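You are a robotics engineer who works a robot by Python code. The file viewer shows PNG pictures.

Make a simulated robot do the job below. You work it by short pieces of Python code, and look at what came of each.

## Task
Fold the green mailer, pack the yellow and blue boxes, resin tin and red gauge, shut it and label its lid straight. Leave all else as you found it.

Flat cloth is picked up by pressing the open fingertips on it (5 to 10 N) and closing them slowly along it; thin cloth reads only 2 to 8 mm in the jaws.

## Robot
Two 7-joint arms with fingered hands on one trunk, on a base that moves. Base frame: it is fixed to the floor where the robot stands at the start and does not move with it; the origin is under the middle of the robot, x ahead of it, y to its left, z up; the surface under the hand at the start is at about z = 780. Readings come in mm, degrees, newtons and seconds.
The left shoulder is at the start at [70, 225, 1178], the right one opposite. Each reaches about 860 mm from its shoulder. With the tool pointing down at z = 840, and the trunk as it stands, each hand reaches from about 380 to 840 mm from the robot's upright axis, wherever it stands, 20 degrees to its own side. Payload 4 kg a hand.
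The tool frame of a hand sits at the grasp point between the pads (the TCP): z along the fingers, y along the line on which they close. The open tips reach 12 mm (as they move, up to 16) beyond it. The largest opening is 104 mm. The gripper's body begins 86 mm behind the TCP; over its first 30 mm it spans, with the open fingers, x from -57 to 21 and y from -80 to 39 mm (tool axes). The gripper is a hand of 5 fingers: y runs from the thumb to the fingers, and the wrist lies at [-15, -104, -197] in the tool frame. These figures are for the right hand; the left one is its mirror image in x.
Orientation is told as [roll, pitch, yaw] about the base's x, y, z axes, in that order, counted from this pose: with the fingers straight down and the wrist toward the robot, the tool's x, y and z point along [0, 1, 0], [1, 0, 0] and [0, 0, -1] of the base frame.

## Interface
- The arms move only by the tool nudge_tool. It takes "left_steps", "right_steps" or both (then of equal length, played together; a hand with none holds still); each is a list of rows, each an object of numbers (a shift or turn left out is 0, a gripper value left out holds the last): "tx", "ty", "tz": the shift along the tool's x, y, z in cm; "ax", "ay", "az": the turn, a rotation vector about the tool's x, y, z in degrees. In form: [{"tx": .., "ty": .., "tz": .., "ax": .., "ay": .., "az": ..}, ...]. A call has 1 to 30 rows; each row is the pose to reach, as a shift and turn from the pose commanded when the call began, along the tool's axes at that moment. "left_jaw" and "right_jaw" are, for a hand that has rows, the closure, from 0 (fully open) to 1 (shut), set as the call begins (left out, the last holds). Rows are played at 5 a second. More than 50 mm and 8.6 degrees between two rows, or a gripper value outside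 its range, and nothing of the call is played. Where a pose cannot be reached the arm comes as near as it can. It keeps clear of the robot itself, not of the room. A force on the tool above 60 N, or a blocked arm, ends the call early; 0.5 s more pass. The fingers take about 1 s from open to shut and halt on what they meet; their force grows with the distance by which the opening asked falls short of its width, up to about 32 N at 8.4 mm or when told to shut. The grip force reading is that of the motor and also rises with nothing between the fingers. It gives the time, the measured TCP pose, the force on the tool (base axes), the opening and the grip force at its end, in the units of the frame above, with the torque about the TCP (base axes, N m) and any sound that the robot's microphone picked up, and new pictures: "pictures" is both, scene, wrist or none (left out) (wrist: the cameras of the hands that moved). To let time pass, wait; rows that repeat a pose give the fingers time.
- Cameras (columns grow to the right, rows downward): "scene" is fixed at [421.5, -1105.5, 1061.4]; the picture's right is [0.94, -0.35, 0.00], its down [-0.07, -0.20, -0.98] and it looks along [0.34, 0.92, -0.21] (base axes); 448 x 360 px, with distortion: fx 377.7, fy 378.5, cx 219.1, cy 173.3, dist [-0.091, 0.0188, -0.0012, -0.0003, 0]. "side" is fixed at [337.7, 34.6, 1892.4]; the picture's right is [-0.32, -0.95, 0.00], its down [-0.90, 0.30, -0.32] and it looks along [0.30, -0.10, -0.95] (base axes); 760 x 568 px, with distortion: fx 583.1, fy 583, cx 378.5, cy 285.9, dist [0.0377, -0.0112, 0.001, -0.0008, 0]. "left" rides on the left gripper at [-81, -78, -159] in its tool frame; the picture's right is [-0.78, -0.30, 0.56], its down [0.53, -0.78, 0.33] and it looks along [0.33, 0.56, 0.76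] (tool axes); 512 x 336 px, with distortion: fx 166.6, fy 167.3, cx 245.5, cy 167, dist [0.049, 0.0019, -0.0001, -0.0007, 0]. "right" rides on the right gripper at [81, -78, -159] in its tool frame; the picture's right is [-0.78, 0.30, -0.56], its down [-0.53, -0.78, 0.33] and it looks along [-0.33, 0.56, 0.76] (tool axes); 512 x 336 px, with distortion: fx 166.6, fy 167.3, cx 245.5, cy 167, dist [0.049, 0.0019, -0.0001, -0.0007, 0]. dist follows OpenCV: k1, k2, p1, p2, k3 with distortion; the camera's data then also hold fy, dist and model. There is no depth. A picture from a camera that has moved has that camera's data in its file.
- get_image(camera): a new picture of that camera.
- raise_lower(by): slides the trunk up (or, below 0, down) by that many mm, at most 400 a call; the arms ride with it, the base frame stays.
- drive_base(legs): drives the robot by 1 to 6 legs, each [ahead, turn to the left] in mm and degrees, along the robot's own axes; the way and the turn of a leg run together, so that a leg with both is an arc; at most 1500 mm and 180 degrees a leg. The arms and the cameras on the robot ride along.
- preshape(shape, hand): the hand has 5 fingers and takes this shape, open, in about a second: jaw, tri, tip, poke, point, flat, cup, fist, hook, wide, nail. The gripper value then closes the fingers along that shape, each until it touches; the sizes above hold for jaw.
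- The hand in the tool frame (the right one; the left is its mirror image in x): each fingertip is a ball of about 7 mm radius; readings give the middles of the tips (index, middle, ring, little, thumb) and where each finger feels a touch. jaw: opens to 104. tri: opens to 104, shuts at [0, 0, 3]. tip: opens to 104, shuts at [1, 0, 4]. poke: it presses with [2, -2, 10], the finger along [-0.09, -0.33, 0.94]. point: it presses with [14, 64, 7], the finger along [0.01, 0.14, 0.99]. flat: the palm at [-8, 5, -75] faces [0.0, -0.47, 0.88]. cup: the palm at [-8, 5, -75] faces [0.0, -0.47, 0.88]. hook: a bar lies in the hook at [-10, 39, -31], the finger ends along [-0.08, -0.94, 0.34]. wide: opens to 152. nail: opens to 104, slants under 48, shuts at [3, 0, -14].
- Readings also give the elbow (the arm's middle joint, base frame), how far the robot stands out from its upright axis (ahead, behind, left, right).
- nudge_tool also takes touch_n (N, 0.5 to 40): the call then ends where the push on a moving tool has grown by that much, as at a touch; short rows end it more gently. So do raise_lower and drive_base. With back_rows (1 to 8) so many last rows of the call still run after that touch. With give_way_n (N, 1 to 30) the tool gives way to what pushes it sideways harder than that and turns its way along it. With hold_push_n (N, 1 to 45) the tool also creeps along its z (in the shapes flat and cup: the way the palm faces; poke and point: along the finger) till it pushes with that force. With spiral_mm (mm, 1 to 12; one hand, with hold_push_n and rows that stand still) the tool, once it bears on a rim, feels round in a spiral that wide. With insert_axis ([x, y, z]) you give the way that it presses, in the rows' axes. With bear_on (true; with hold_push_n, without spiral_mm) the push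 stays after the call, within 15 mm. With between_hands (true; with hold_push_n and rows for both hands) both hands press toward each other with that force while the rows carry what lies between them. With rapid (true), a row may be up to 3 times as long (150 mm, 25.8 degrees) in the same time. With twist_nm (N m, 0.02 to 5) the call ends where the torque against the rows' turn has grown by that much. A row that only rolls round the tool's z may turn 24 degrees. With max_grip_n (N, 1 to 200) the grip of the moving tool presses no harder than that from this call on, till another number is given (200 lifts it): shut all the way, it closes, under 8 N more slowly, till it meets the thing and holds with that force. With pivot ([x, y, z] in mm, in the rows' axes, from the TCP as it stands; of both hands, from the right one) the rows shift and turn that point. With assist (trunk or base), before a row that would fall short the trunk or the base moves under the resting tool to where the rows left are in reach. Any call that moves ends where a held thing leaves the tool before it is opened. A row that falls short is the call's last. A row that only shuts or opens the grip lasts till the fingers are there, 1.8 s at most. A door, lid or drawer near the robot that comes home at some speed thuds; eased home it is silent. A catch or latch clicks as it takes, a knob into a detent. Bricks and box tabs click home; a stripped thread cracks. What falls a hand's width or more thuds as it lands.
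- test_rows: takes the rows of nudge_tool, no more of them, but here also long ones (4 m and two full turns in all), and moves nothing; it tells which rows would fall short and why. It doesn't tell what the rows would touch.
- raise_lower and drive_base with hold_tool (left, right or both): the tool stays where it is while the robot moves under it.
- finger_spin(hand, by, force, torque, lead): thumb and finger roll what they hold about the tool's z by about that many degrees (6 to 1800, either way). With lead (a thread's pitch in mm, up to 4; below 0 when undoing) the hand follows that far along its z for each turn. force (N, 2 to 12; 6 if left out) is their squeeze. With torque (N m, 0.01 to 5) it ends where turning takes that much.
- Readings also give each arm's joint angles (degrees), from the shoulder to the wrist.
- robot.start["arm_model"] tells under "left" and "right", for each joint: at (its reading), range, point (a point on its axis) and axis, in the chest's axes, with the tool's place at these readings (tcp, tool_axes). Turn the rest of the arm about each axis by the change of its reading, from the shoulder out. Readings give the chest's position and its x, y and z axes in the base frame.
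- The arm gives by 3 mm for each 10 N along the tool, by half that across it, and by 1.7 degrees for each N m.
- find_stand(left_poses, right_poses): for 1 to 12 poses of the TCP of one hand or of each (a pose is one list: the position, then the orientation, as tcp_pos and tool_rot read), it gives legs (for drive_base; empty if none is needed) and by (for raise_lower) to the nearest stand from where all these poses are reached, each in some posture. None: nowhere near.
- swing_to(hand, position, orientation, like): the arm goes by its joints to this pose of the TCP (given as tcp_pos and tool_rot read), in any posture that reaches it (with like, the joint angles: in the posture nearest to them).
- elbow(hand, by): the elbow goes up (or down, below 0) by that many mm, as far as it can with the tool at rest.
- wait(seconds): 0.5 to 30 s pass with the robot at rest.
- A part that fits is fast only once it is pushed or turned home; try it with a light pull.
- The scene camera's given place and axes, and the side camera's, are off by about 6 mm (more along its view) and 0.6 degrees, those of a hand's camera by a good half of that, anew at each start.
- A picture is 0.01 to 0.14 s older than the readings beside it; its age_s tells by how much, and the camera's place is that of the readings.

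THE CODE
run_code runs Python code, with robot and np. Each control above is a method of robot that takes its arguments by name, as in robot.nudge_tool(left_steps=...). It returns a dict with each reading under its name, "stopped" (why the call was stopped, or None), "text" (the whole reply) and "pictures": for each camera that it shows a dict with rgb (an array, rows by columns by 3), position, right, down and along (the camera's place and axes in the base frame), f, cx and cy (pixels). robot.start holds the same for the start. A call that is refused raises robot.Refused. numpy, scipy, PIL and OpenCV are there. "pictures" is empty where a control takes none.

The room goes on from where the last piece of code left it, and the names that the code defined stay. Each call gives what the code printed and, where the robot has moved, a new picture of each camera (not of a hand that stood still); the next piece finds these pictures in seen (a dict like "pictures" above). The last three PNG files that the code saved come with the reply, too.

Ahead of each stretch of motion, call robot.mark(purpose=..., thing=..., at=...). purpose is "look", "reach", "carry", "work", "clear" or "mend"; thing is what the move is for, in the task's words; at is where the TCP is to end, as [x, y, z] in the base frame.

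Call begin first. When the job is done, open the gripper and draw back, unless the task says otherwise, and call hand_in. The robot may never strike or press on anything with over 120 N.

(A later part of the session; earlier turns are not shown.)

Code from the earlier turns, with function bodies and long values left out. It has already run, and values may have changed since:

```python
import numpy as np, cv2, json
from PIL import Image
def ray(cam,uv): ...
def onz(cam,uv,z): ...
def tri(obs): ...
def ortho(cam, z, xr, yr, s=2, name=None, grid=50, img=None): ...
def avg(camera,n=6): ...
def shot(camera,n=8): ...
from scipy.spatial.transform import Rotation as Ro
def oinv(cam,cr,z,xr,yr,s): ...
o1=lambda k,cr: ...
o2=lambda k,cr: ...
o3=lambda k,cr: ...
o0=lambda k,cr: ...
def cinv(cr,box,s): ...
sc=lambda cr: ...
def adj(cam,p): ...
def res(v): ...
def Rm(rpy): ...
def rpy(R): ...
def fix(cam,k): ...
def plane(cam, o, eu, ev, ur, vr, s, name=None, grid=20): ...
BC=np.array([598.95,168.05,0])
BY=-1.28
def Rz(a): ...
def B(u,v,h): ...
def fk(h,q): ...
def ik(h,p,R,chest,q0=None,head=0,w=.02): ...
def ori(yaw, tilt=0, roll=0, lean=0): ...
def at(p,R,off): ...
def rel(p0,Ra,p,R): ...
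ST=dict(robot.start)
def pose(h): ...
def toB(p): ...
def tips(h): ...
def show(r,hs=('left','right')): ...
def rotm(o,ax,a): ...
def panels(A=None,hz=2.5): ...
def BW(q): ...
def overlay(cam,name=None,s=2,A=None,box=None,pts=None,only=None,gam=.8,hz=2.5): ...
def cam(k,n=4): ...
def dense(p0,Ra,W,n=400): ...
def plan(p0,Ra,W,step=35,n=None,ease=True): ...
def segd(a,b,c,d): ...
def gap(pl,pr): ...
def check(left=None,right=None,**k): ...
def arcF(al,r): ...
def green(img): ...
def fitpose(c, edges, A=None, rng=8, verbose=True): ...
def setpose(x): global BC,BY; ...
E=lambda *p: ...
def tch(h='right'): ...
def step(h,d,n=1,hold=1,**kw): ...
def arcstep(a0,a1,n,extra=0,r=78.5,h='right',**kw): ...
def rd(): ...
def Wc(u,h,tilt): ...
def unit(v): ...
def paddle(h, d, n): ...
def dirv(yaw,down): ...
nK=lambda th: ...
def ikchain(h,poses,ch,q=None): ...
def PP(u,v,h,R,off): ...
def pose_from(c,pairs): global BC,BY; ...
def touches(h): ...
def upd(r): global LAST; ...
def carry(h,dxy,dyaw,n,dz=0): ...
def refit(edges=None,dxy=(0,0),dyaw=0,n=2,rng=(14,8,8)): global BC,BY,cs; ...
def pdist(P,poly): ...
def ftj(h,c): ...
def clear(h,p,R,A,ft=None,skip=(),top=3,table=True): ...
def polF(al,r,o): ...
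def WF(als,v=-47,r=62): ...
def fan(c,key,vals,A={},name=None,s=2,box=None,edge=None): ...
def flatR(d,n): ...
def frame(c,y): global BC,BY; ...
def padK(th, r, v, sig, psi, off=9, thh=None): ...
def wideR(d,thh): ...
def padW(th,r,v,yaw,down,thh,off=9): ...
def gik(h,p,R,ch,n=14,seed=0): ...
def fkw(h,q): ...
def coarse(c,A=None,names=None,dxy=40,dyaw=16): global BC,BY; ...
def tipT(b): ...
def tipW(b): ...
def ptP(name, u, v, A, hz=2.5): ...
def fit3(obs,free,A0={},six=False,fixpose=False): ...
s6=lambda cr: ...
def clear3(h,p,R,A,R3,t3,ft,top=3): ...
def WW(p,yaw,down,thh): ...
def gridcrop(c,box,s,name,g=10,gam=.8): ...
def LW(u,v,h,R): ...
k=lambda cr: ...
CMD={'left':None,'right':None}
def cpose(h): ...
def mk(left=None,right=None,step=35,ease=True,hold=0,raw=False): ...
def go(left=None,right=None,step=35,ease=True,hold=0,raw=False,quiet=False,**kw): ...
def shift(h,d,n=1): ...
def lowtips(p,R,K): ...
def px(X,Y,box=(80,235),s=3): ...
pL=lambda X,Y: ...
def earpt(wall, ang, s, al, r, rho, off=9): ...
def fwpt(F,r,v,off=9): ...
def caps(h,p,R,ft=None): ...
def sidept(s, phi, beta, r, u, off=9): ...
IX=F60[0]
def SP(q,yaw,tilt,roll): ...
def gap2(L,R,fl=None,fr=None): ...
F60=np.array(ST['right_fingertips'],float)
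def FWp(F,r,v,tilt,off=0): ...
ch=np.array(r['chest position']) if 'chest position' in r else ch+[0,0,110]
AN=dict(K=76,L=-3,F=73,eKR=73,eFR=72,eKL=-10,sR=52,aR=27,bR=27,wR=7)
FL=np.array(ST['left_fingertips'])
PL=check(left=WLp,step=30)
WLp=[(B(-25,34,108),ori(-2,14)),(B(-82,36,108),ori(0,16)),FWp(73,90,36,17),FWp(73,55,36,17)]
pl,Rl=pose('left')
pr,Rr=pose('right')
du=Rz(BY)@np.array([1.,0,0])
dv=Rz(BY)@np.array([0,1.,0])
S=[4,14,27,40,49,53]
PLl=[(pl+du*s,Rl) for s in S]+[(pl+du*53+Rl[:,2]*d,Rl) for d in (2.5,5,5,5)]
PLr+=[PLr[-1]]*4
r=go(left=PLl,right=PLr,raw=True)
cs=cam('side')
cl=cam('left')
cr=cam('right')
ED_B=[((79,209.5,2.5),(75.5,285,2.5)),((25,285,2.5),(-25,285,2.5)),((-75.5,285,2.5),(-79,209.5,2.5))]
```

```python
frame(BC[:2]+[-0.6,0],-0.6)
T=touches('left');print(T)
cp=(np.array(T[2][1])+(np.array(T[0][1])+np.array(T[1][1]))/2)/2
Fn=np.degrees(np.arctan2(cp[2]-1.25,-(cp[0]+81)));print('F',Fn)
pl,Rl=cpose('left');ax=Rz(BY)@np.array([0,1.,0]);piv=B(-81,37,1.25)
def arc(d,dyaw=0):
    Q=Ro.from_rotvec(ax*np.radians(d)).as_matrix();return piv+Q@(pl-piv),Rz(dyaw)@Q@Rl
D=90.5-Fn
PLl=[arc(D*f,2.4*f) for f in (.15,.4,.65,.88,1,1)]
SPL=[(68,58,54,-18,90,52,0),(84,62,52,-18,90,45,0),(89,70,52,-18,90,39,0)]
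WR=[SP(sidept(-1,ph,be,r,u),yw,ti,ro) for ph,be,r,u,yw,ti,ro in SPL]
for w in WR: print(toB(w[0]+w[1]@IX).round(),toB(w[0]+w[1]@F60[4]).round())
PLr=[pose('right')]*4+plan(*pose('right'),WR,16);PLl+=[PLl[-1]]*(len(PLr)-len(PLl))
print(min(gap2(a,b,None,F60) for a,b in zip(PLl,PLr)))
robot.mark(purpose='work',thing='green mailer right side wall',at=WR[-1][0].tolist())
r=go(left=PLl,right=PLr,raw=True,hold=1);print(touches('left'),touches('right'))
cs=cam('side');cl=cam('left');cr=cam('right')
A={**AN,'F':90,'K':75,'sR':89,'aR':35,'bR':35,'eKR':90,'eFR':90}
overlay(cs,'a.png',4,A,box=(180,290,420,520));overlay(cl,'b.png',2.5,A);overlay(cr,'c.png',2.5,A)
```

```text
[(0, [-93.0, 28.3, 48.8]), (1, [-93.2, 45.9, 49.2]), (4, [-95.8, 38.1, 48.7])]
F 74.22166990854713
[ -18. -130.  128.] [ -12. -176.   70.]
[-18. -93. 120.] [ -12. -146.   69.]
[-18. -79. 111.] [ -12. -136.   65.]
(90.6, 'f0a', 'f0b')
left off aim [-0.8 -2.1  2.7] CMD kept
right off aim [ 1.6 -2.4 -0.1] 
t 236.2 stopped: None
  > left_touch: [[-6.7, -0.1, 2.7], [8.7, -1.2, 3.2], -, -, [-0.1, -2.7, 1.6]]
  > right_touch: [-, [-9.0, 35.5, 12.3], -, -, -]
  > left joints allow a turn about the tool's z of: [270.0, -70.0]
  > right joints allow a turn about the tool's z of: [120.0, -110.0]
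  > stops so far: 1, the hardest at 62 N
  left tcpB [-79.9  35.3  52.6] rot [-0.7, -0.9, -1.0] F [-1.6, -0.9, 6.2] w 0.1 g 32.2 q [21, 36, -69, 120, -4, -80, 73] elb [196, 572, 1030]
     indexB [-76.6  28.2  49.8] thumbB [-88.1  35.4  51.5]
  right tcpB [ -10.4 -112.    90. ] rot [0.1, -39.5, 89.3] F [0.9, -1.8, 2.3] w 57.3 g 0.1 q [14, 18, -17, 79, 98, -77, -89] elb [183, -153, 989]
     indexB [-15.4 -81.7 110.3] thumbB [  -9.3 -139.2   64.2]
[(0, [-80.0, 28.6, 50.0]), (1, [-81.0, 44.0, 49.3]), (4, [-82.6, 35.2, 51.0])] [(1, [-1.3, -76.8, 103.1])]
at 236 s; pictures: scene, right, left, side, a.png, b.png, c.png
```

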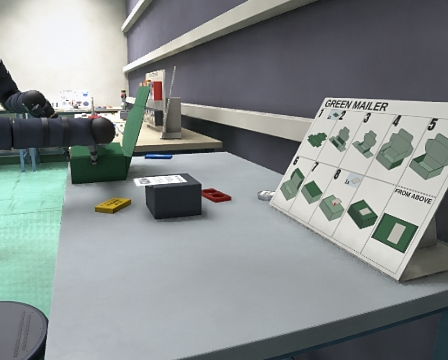

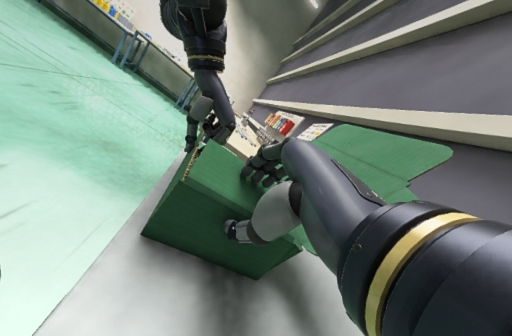

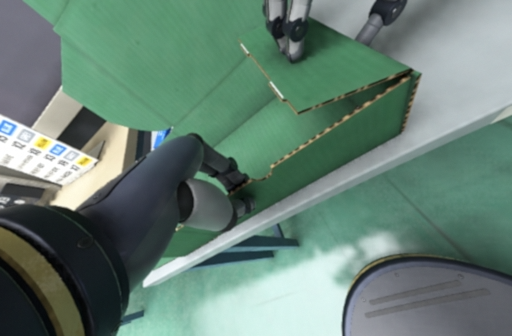

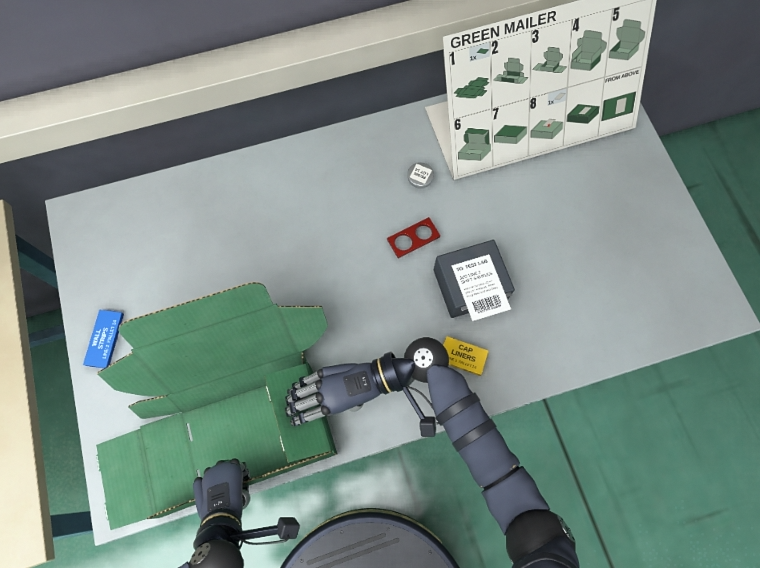

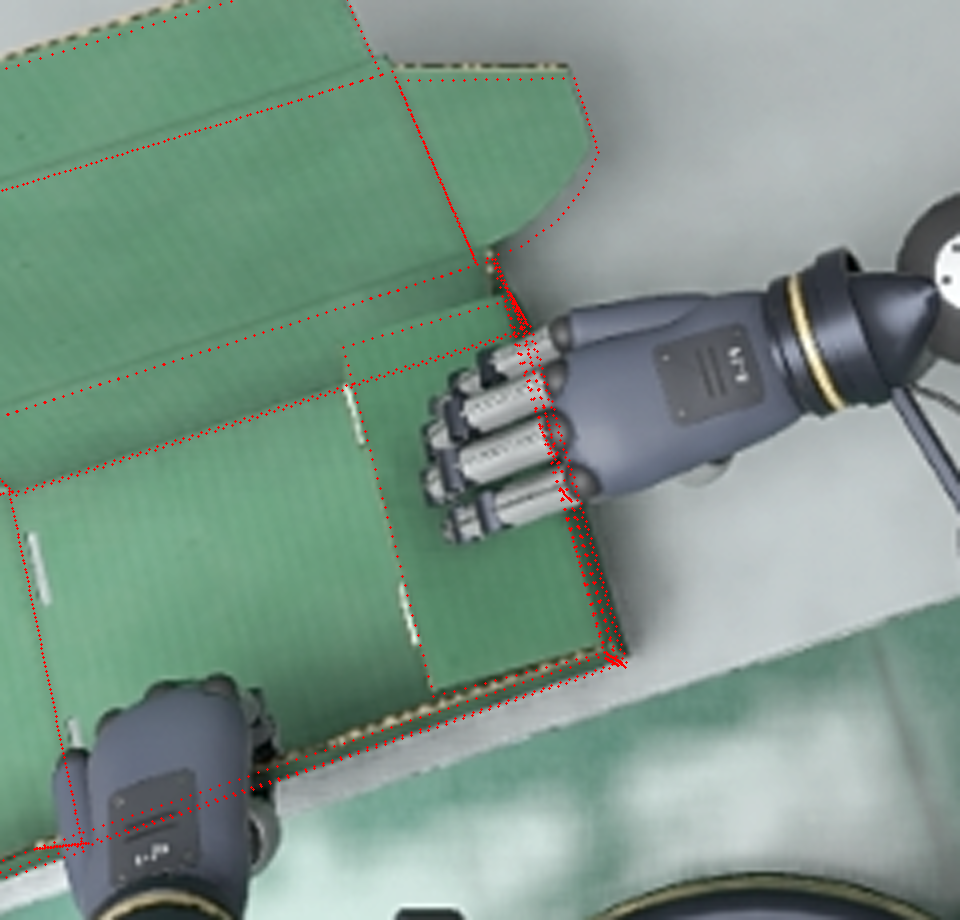

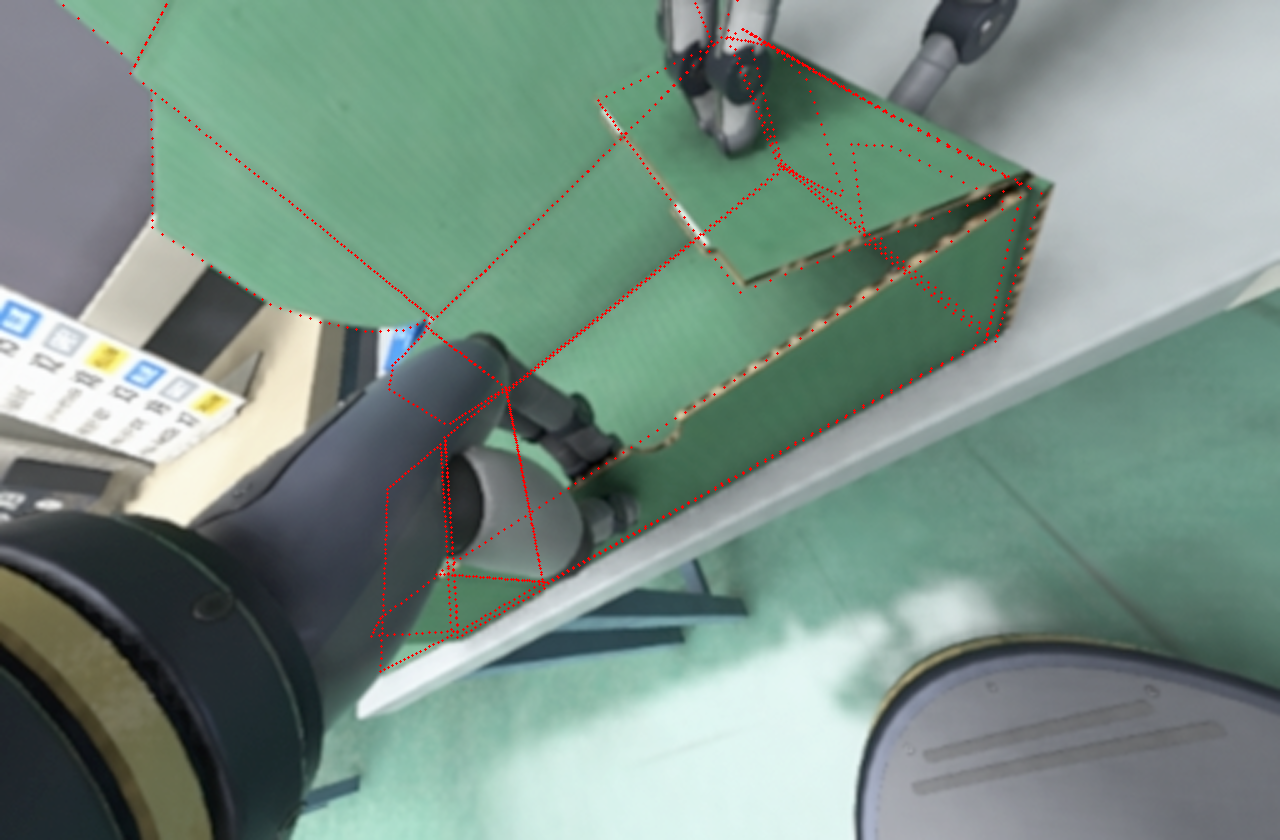

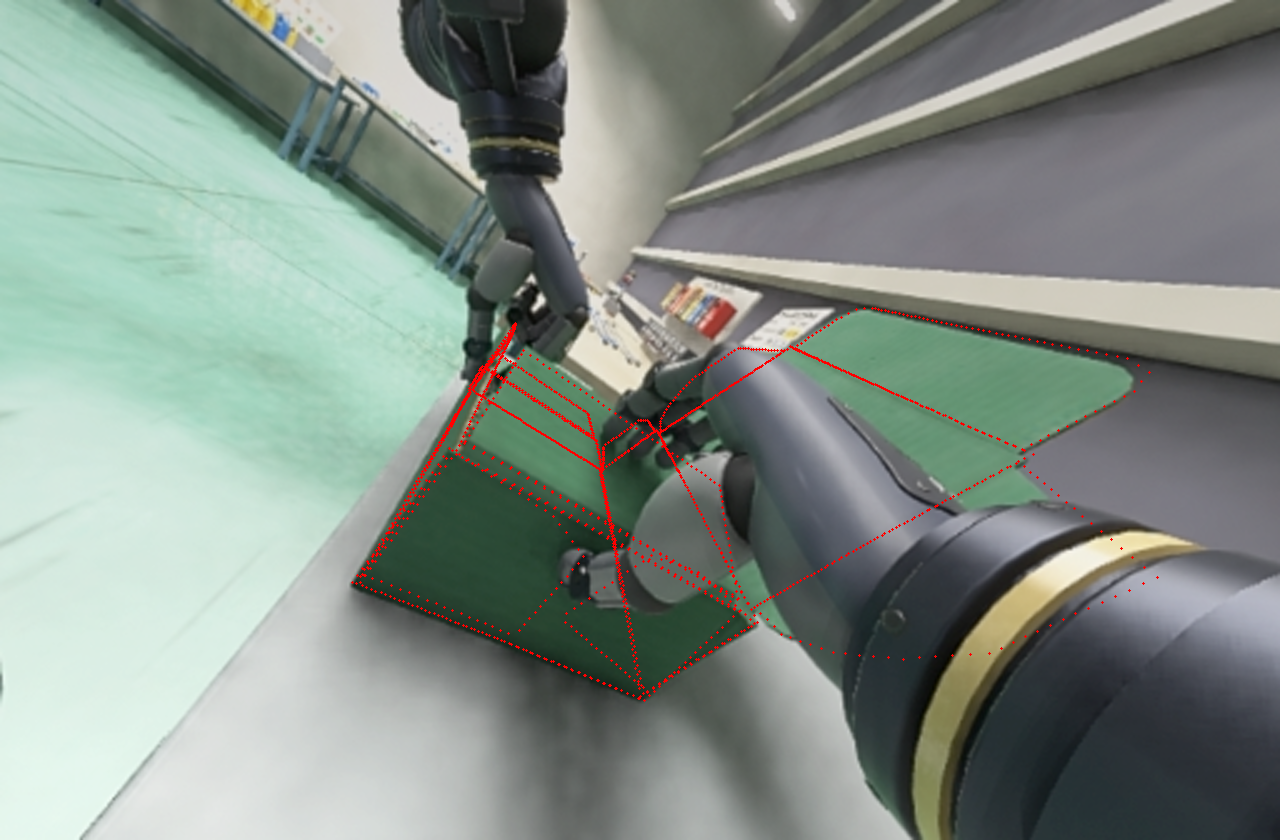

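```python
PLl=[arc(D-2.5,2.4)]
SPL=[(90,80,51,-14,90,34,0),(90,92,51,-12,90,27,0),(90,104,55,-12,90,18,0)]
WR=[SP(sidept(-1,ph,be,r,u),yw,ti,ro) for ph,be,r,u,yw,ti,ro in SPL]
for w in WR: print(toB(w[0]+w[1]@IX).round(),toB(w[0]+w[1]@F60[4]).round())
PLr=plan(*pose('right'),WR,6);PLl=PLl*len(PLr);print(len(PLr))
robot.mark(purpose='work',thing='green mailer right inner wall',at=WR[-1][0].tolist())
r=go(left=PLl,right=PLr,raw=True,touch_n=18);print(touches('left'),touches('right'))
cs=cam('side');cl=cam('left');cr=cam('right')
A={**AN,'F':88,'K':85,'sR':90,'aR':52,'bR':52,'eKR':92,'eFR':90}
overlay(cs,'a.png',4,A,box=(180,290,420,520));overlay(cl,'b.png',2.5,A);overlay(cr,'c.png',2.5,A)
```

```text
[-14. -73. 101.] [  -8. -135.   60.]
[-12. -70.  90.] [  -6. -136.   57.]
[-12. -66.  78.] [  -6. -136.   56.]
9
left off aim [ 0.6 -0.9  2.4] CMD kept
right off aim [0.4 1.3 8.5] CMD kept
t 238.5 stopped: None
  > left_touch: [[-6.5, 0.0, 2.9], [8.0, 0.1, 2.8], -, -, [1.3, -2.8, 2.0]]
  > right_touch: [-, [-8.8, 35.0, 10.2], -, -, -]
  > left joints allow a turn about the tool's z of: [90.0, -80.0]
  > right joints allow a turn about the tool's z of: [90.0, -140.0]
  > stops so far: 1, the hardest at 62 N
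  left tcpB [-80.6  36.6  52.4] rot [-0.5, -3.2, -0.8] F [1.2, -0.3, 5.0] w 0.1 g 31.8 q [20, 36, -70, 120, -8, -80, 75] elb [191, 571, 1029]
     indexB [-75.5  30.8  49.4] thumbB [-87.5  36.5  50.4]
  right tcpB [  -5.6 -100.7   78.2] rot [-0.6, -19.3, 89.9] F [-2.2, -2.9, 15.6] w 57.5 g 0.0 q [19, 20, -27, 87, 78, -73, -71] elb [208, -158, 1000]
     indexB [-11.  -65.3  86.7] thumbB [  -4.2 -135.1   63.4]
[(0, [-80.5, 30.1, 49.6]), (1, [-80.4, 44.6, 49.5]), (4, [-83.3, 37.9, 50.2])] [(1, [3.0, -64.3, 80.2])]
at 239 s; pictures: scene, right, side, a.png, b.png, c.png
```

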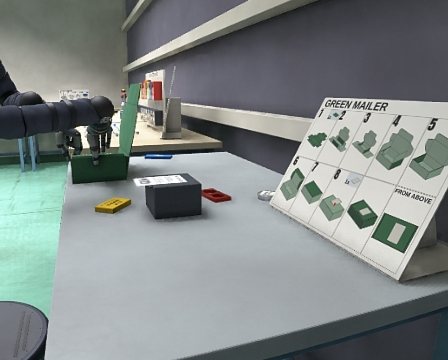

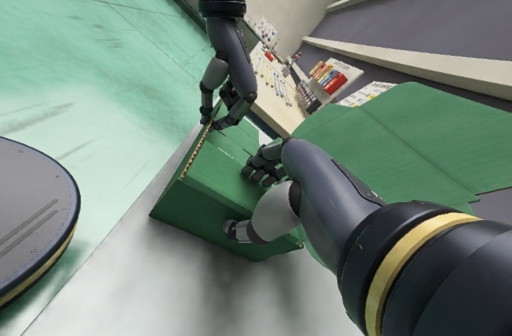

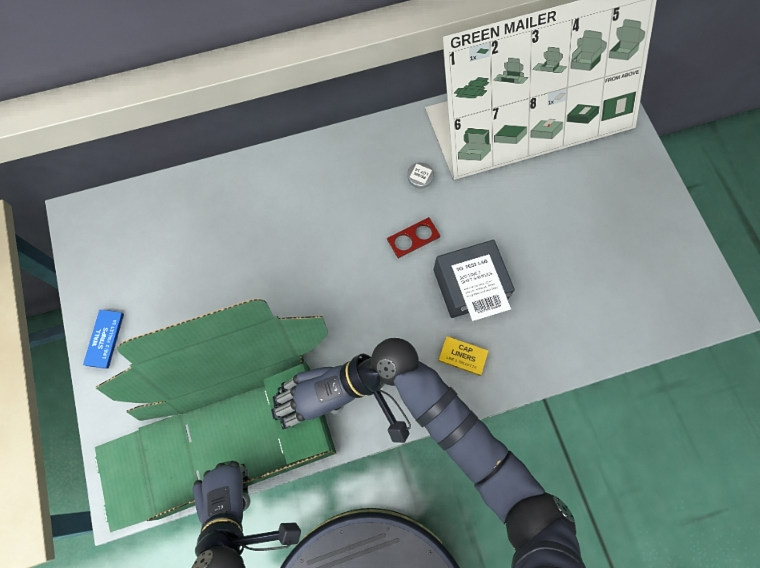

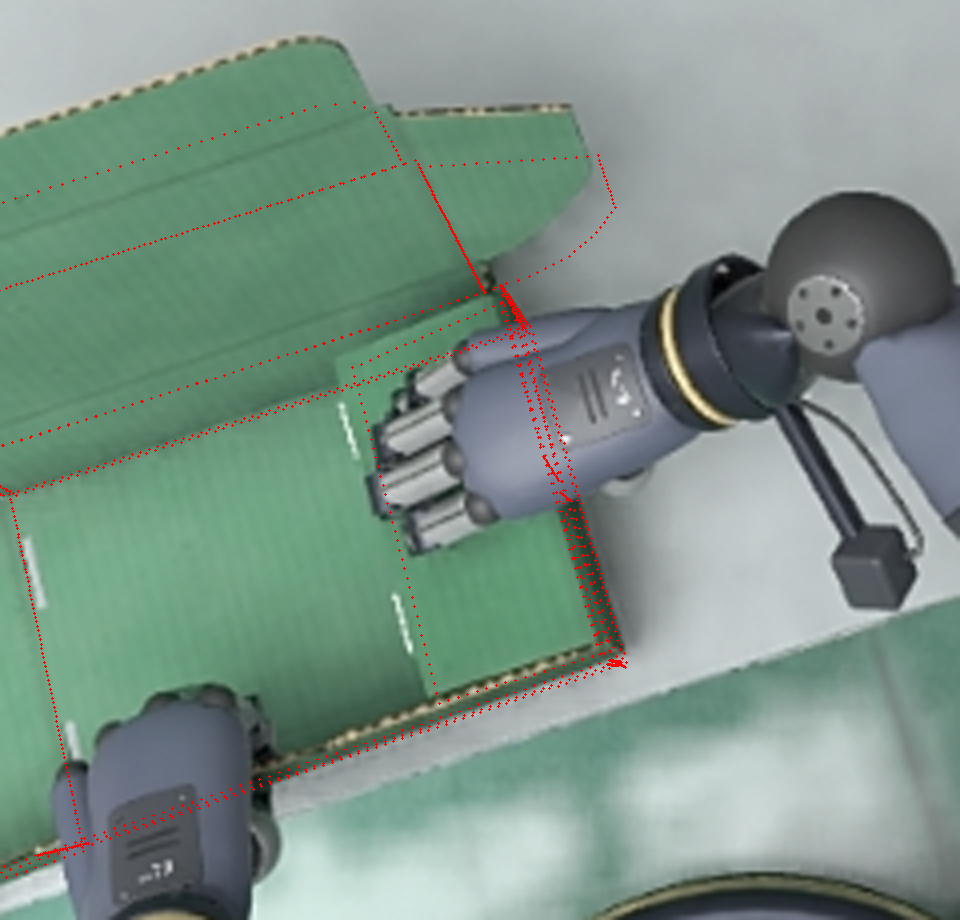

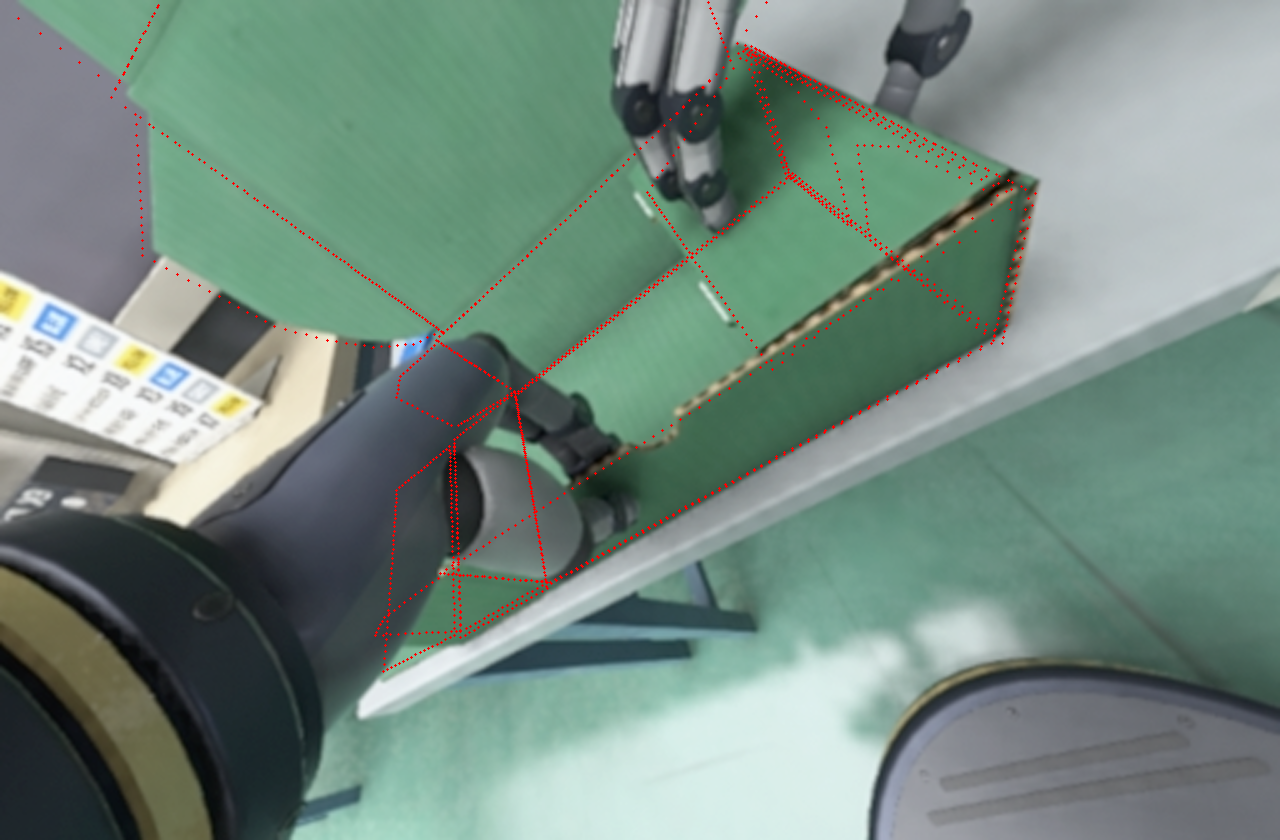

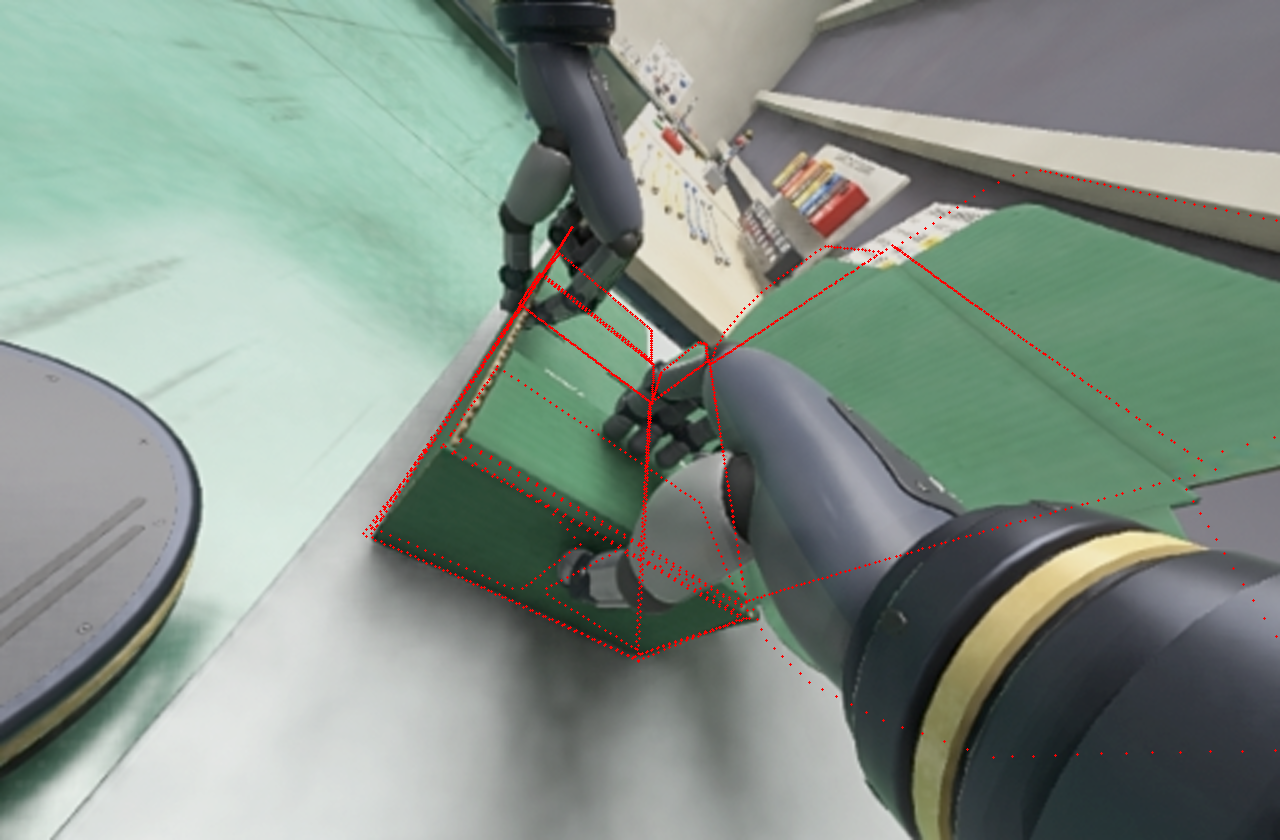

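```python
cs=cam('side',8)
A={**AN,'F':90,'K':79,'sR':92,'aR':46,'bR':46,'eKR':108,'eFR':90}
a=overlay(cs,None,14,A,box=(280,340,325,385),only=['K','eKR','sR','aR','bR'],hz=1.25);b=overlay(cs,None,14,A,box=(280,340,325,385),only=[])
Image.fromarray(np.hstack([a,b])).save('a.png')
cl=cam('left',6)
a=overlay(cl,None,6,A,box=(230,0,430,160),only=[]);Image.fromarray(a).save('b.png')
cr=cam('right',6)
a=overlay(cr,None,6,A,box=(140,110,330,280),only=[],gam=.6);Image.fromarray(a).save('c.png')
```

```text
at 239 s; pictures: a.png, b.png, c.png
```

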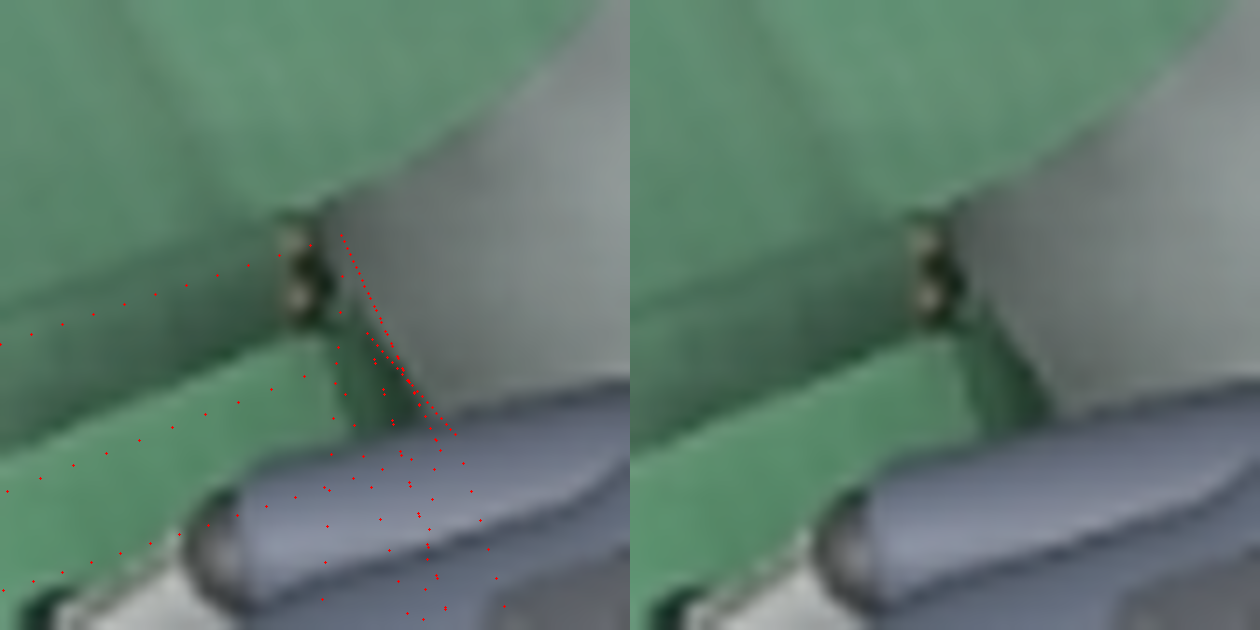

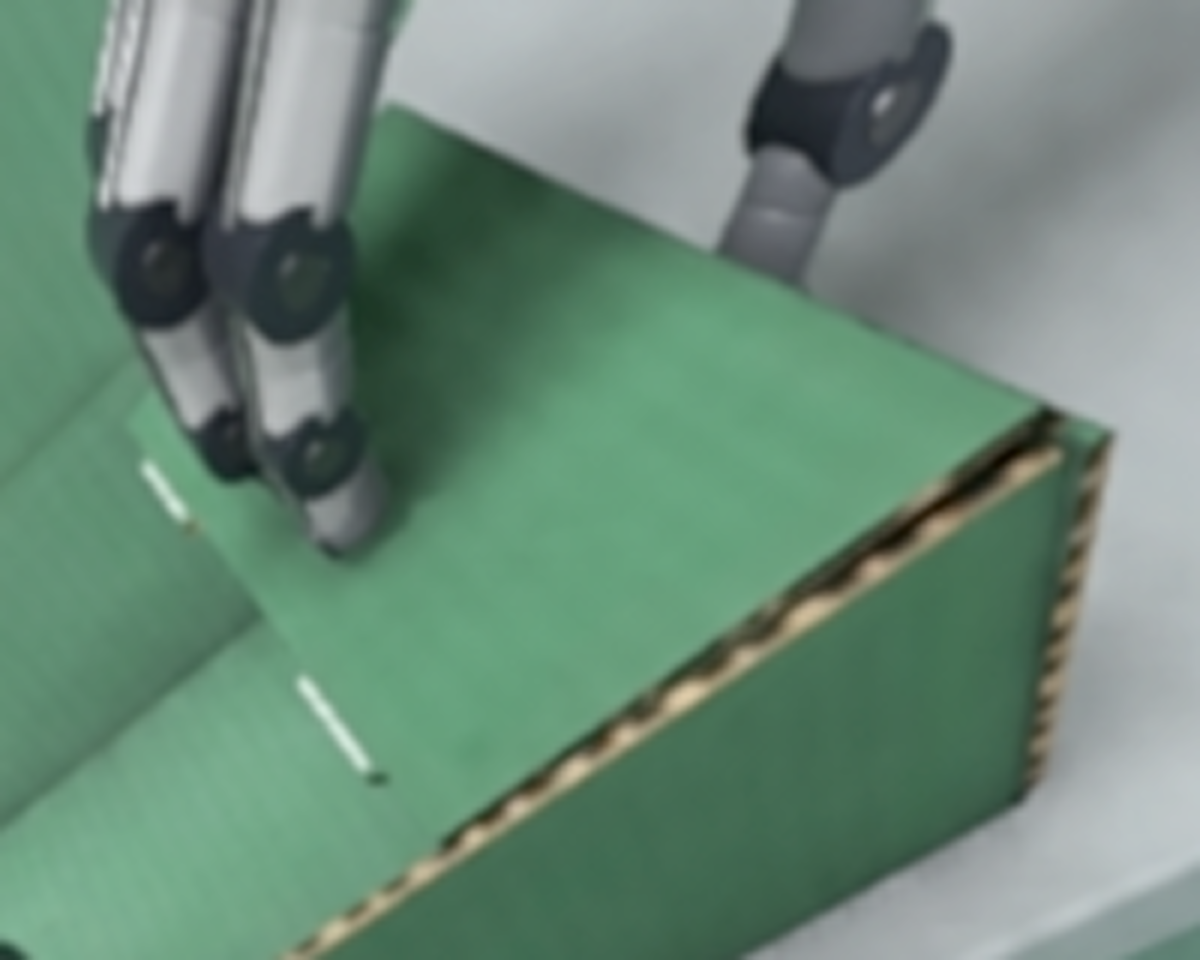

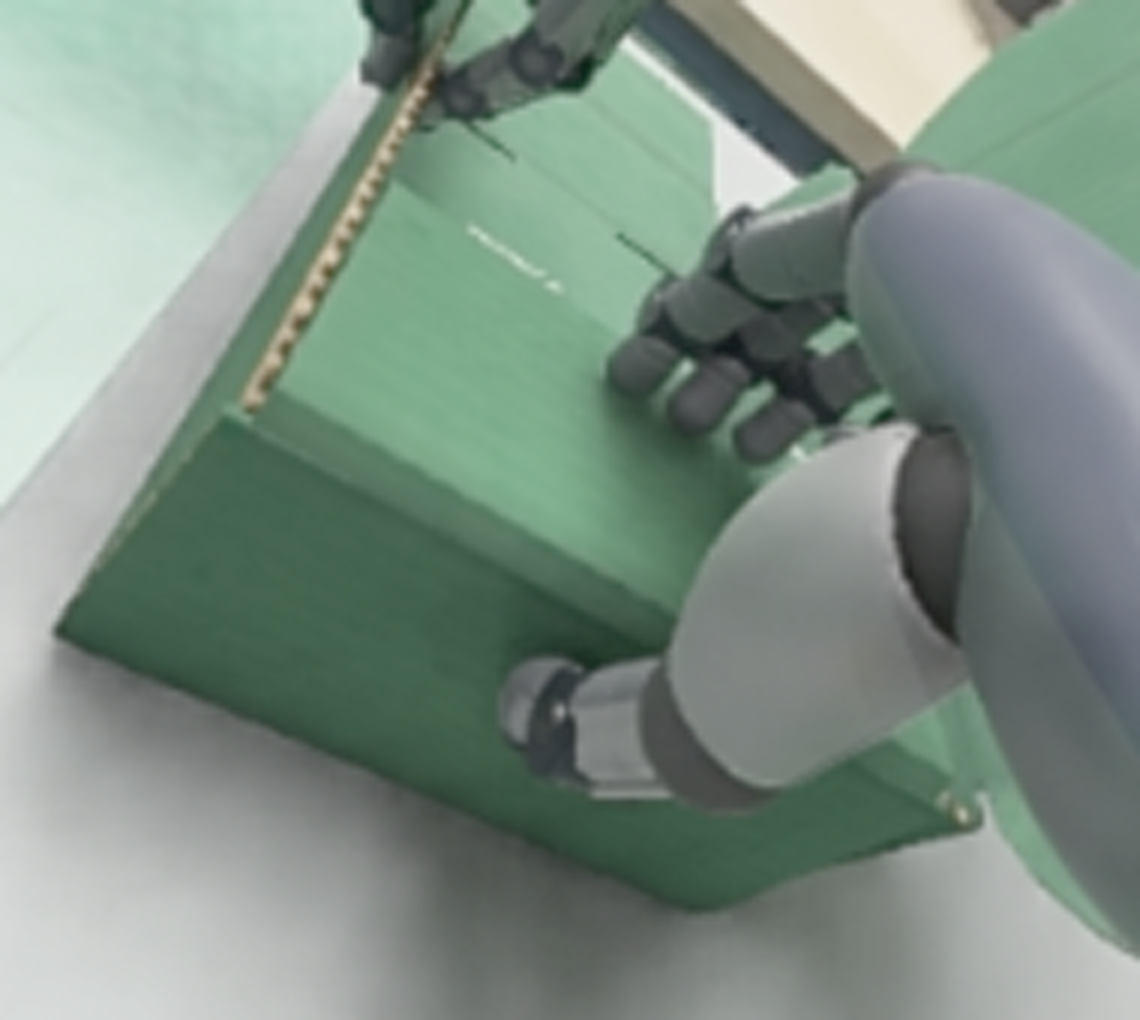

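```python
WR=[SP((-11,-68,70),90,14,0),SP((-11,-68,60),90,10,0)]
PLr=plan(*cpose('right'),WR,3.5);print(len(PLr))
r=go(right=PLr,raw=True,touch_n=18);print(touches('left'),touches('right'),ST['left_force'])
cs=cam('side');cl=cam('left');cr=cam('right')
A={**AN,'F':90,'K':85,'sR':90,'aR':56,'bR':56,'eKR':100,'eFR':90}
overlay(cs,'a.png',4,A,box=(180,290,420,520));overlay(cl,'b.png',2.5,A,only=[]);overlay(cr,'c.png',2.5,A,only=[])
```

```text
5
right off aim [ 2.6  6.  23.1] 
t 240.1 stopped: stopped in row 5 (right hand): the force on the tool changed by as much as was asked; the commanded pose now lies on the row's line, as far along as the tool got
  > left_touch: [[-11.7, 0.0, 3.4], [7.9, -1.4, 2.8], -, -, [-0.2, -3.1, 2.7]]
  > right_touch: [-, [-7.8, 35.7, 14.0], -, -, -]
  > right joints allow a turn about the tool's z of: [90.0, -140.0]
  > stops so far: 1, the hardest at 62 N
  > stopped in row 5 (right hand): the force on the tool changed by as much as was asked; the commanded pose now lies on the row's line, as far along as the tool got
  right tcpB [ -2.4 -99.   80. ] rot [-1.3, -14.6, 90.3] F [0.0, -0.6, 5.9] w 55.4 g 0.1 q [21, 20, -30, 89, 74, -73, -67] elb [217, -159, 1000]
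     indexB [ -8.  -63.   85.6] thumbB [  -0.7 -134.5   68.1]
[(0, [-79.4, 27.0, 49.6]), (1, [-80.8, 46.6, 50.0]), (4, [-82.5, 38.5, 50.0])] [(1, [5.1, -60.8, 75.6])] [1.3, 0.7, 1.5]
at 240 s; pictures: scene, right, side, a.png, b.png, c.png
```

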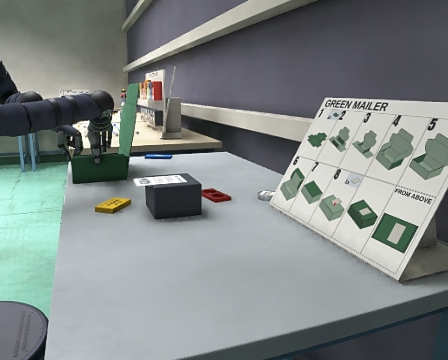

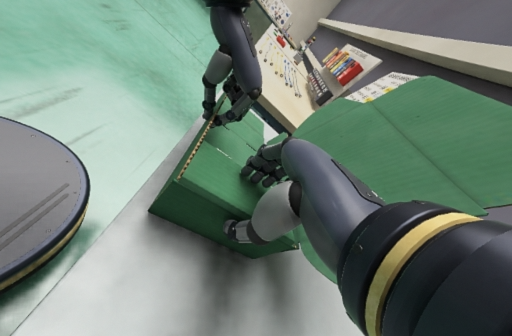

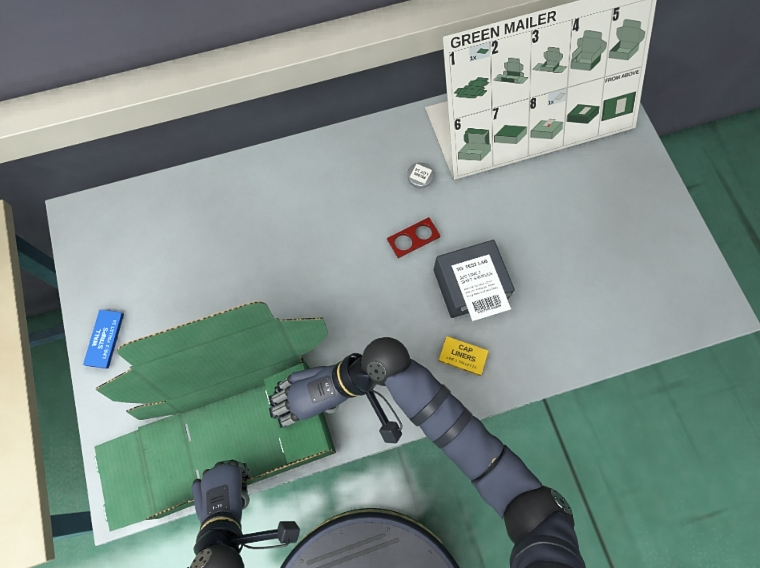

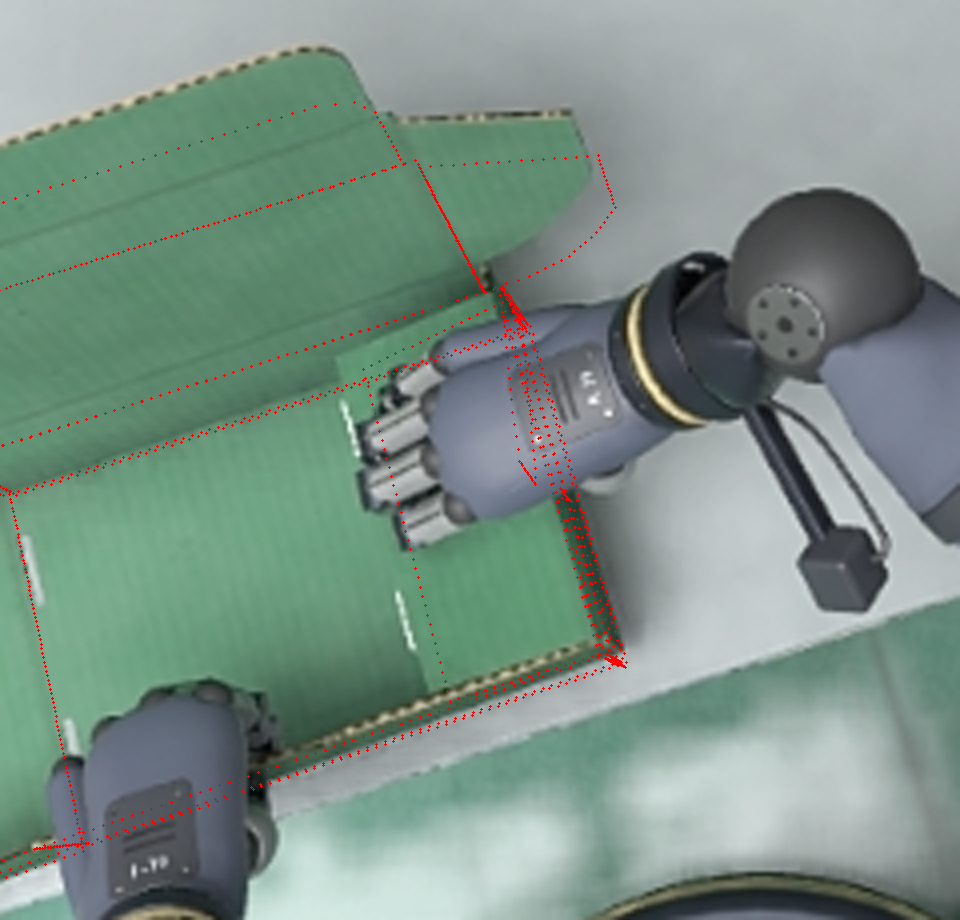

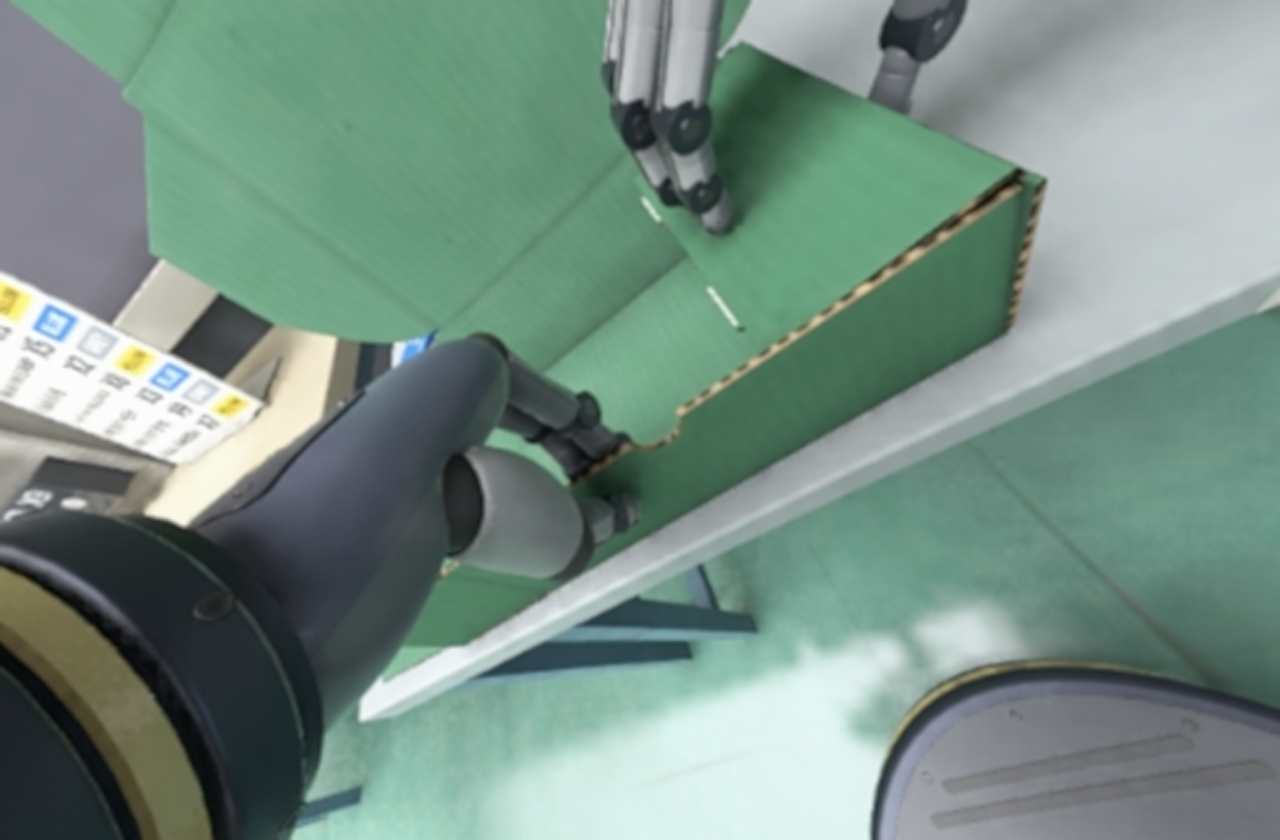

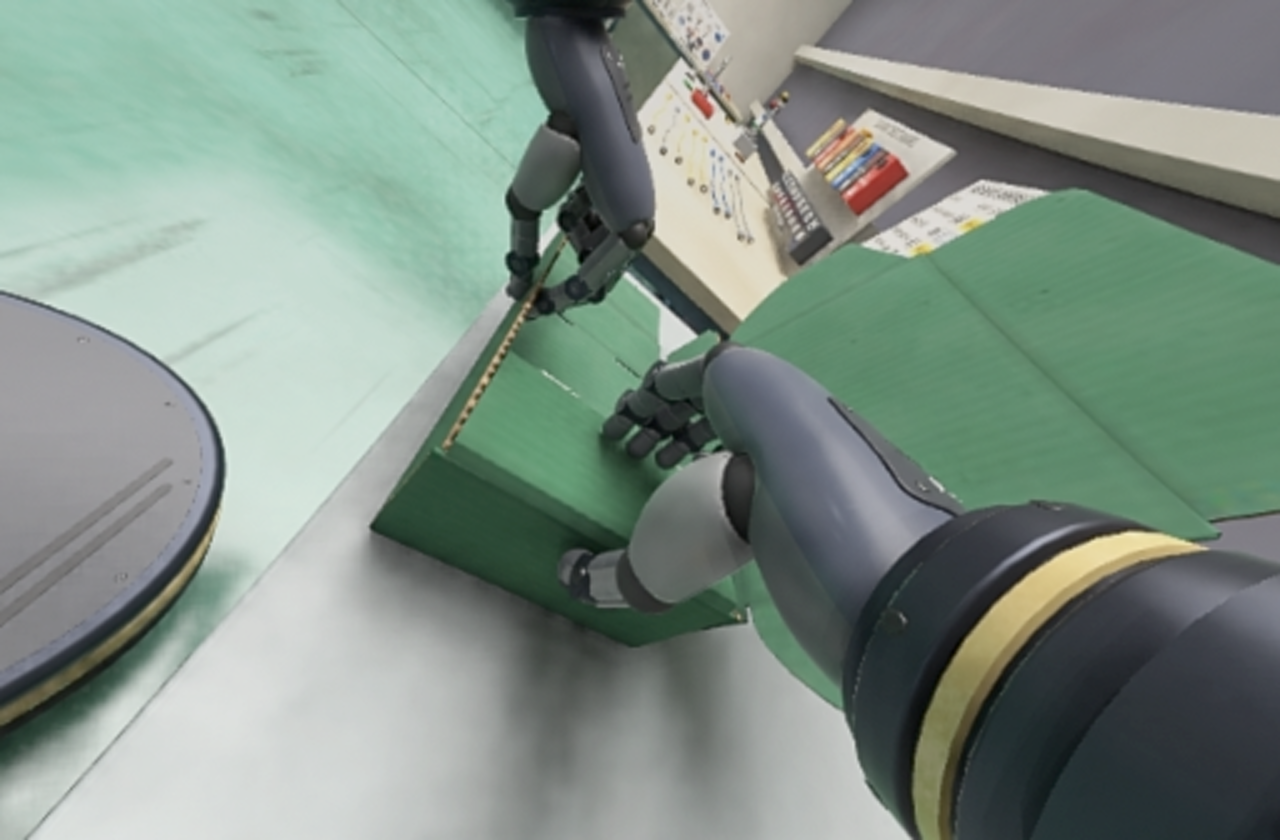

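```python
CMD['left']=None;CMD['right']=None
pl,Rl=pose('left');pr,Rr=pose('right');ax=Rz(BY)@np.array([0,1.,0]);du=Rz(BY)@np.array([1.,0,0])
Q=Ro.from_rotvec(ax*np.radians(-4)).as_matrix()
PLl=[(pl+[0,0,-3],Rl),(pl+[0,0,-3.5]-2.5*du,Q@Rl),(pl+[0,0,-3.5]-5*du,Q@Rl),(pl+[0,0,-3.5]-5*du,Q@Rl)]
PLr=[(pr+[0,0,4],Rr)]*4
robot.mark(purpose='mend',thing='green mailer front wall',at=PLl[-1][0].tolist())
r=go(left=PLl,right=PLr,raw=True);print(touches('left'),touches('right'))
cl=cam('left',6);Image.fromarray(overlay(cl,None,6,A,box=(230,0,430,160),only=[])).save('b.png')
cr=cam('right',6);Image.fromarray(overlay(cr,None,6,A,box=(140,110,330,280),only=[],gam=.6)).save('c.png')
cs=cam('side',6);overlay(cs,'a.png',4,A,box=(180,290,420,520),only=[]);
```

```text
left off aim [ 1.2 -1.4  4.3] CMD kept
right off aim [-1.8 -0.1 -3.1] 
t 241.4 stopped: None
  > left_touch: [[-8.7, 0.0, 2.5], [8.2, -0.8, 2.6], -, -, [0.0, -2.9, 1.5]]
  > right_touch: [-, [-6.0, 34.1, 11.1], -, -, [0.4, -29.8, 4.9]]
  > left joints allow a turn about the tool's z of: [90.0, -80.0]
  > right joints allow a turn about the tool's z of: [90.0, -140.0]
  > stops so far: 1, the hardest at 62 N
  left tcpB [-83.4  37.4  53.7] rot [-0.6, -7.5, -0.7] F [-0.4, 1.1, 8.5] w 0.1 g 32.4 q [18, 36, -71, 121, -15, -78, 77] elb [179, 577, 1026]
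     indexB [-79.3  28.2  50.8] thumbB [-90.4  37.5  50.8]
  right tcpB [ -4.2 -99.1  80.9] rot [-1.2, -13.9, 90.1] F [0.4, 0.0, 1.5] w 57.7 g 0.1 q [21, 21, -30, 90, 73, -73, -66] elb [216, -163, 1000]
     indexB [ -9.7 -63.   86. ] thumbB [  -2.6 -134.8   69.4]
[(0, [-83.1, 28.7, 51.3]), (1, [-83.8, 45.6, 50.9]), (4, [-86.0, 37.4, 51.8])] [(1, [1.6, -63.3, 78.4]), (4, [-4.2, -126.8, 69.0])]
at 241 s; pictures: scene, left, side, b.png, c.png, a.png
```

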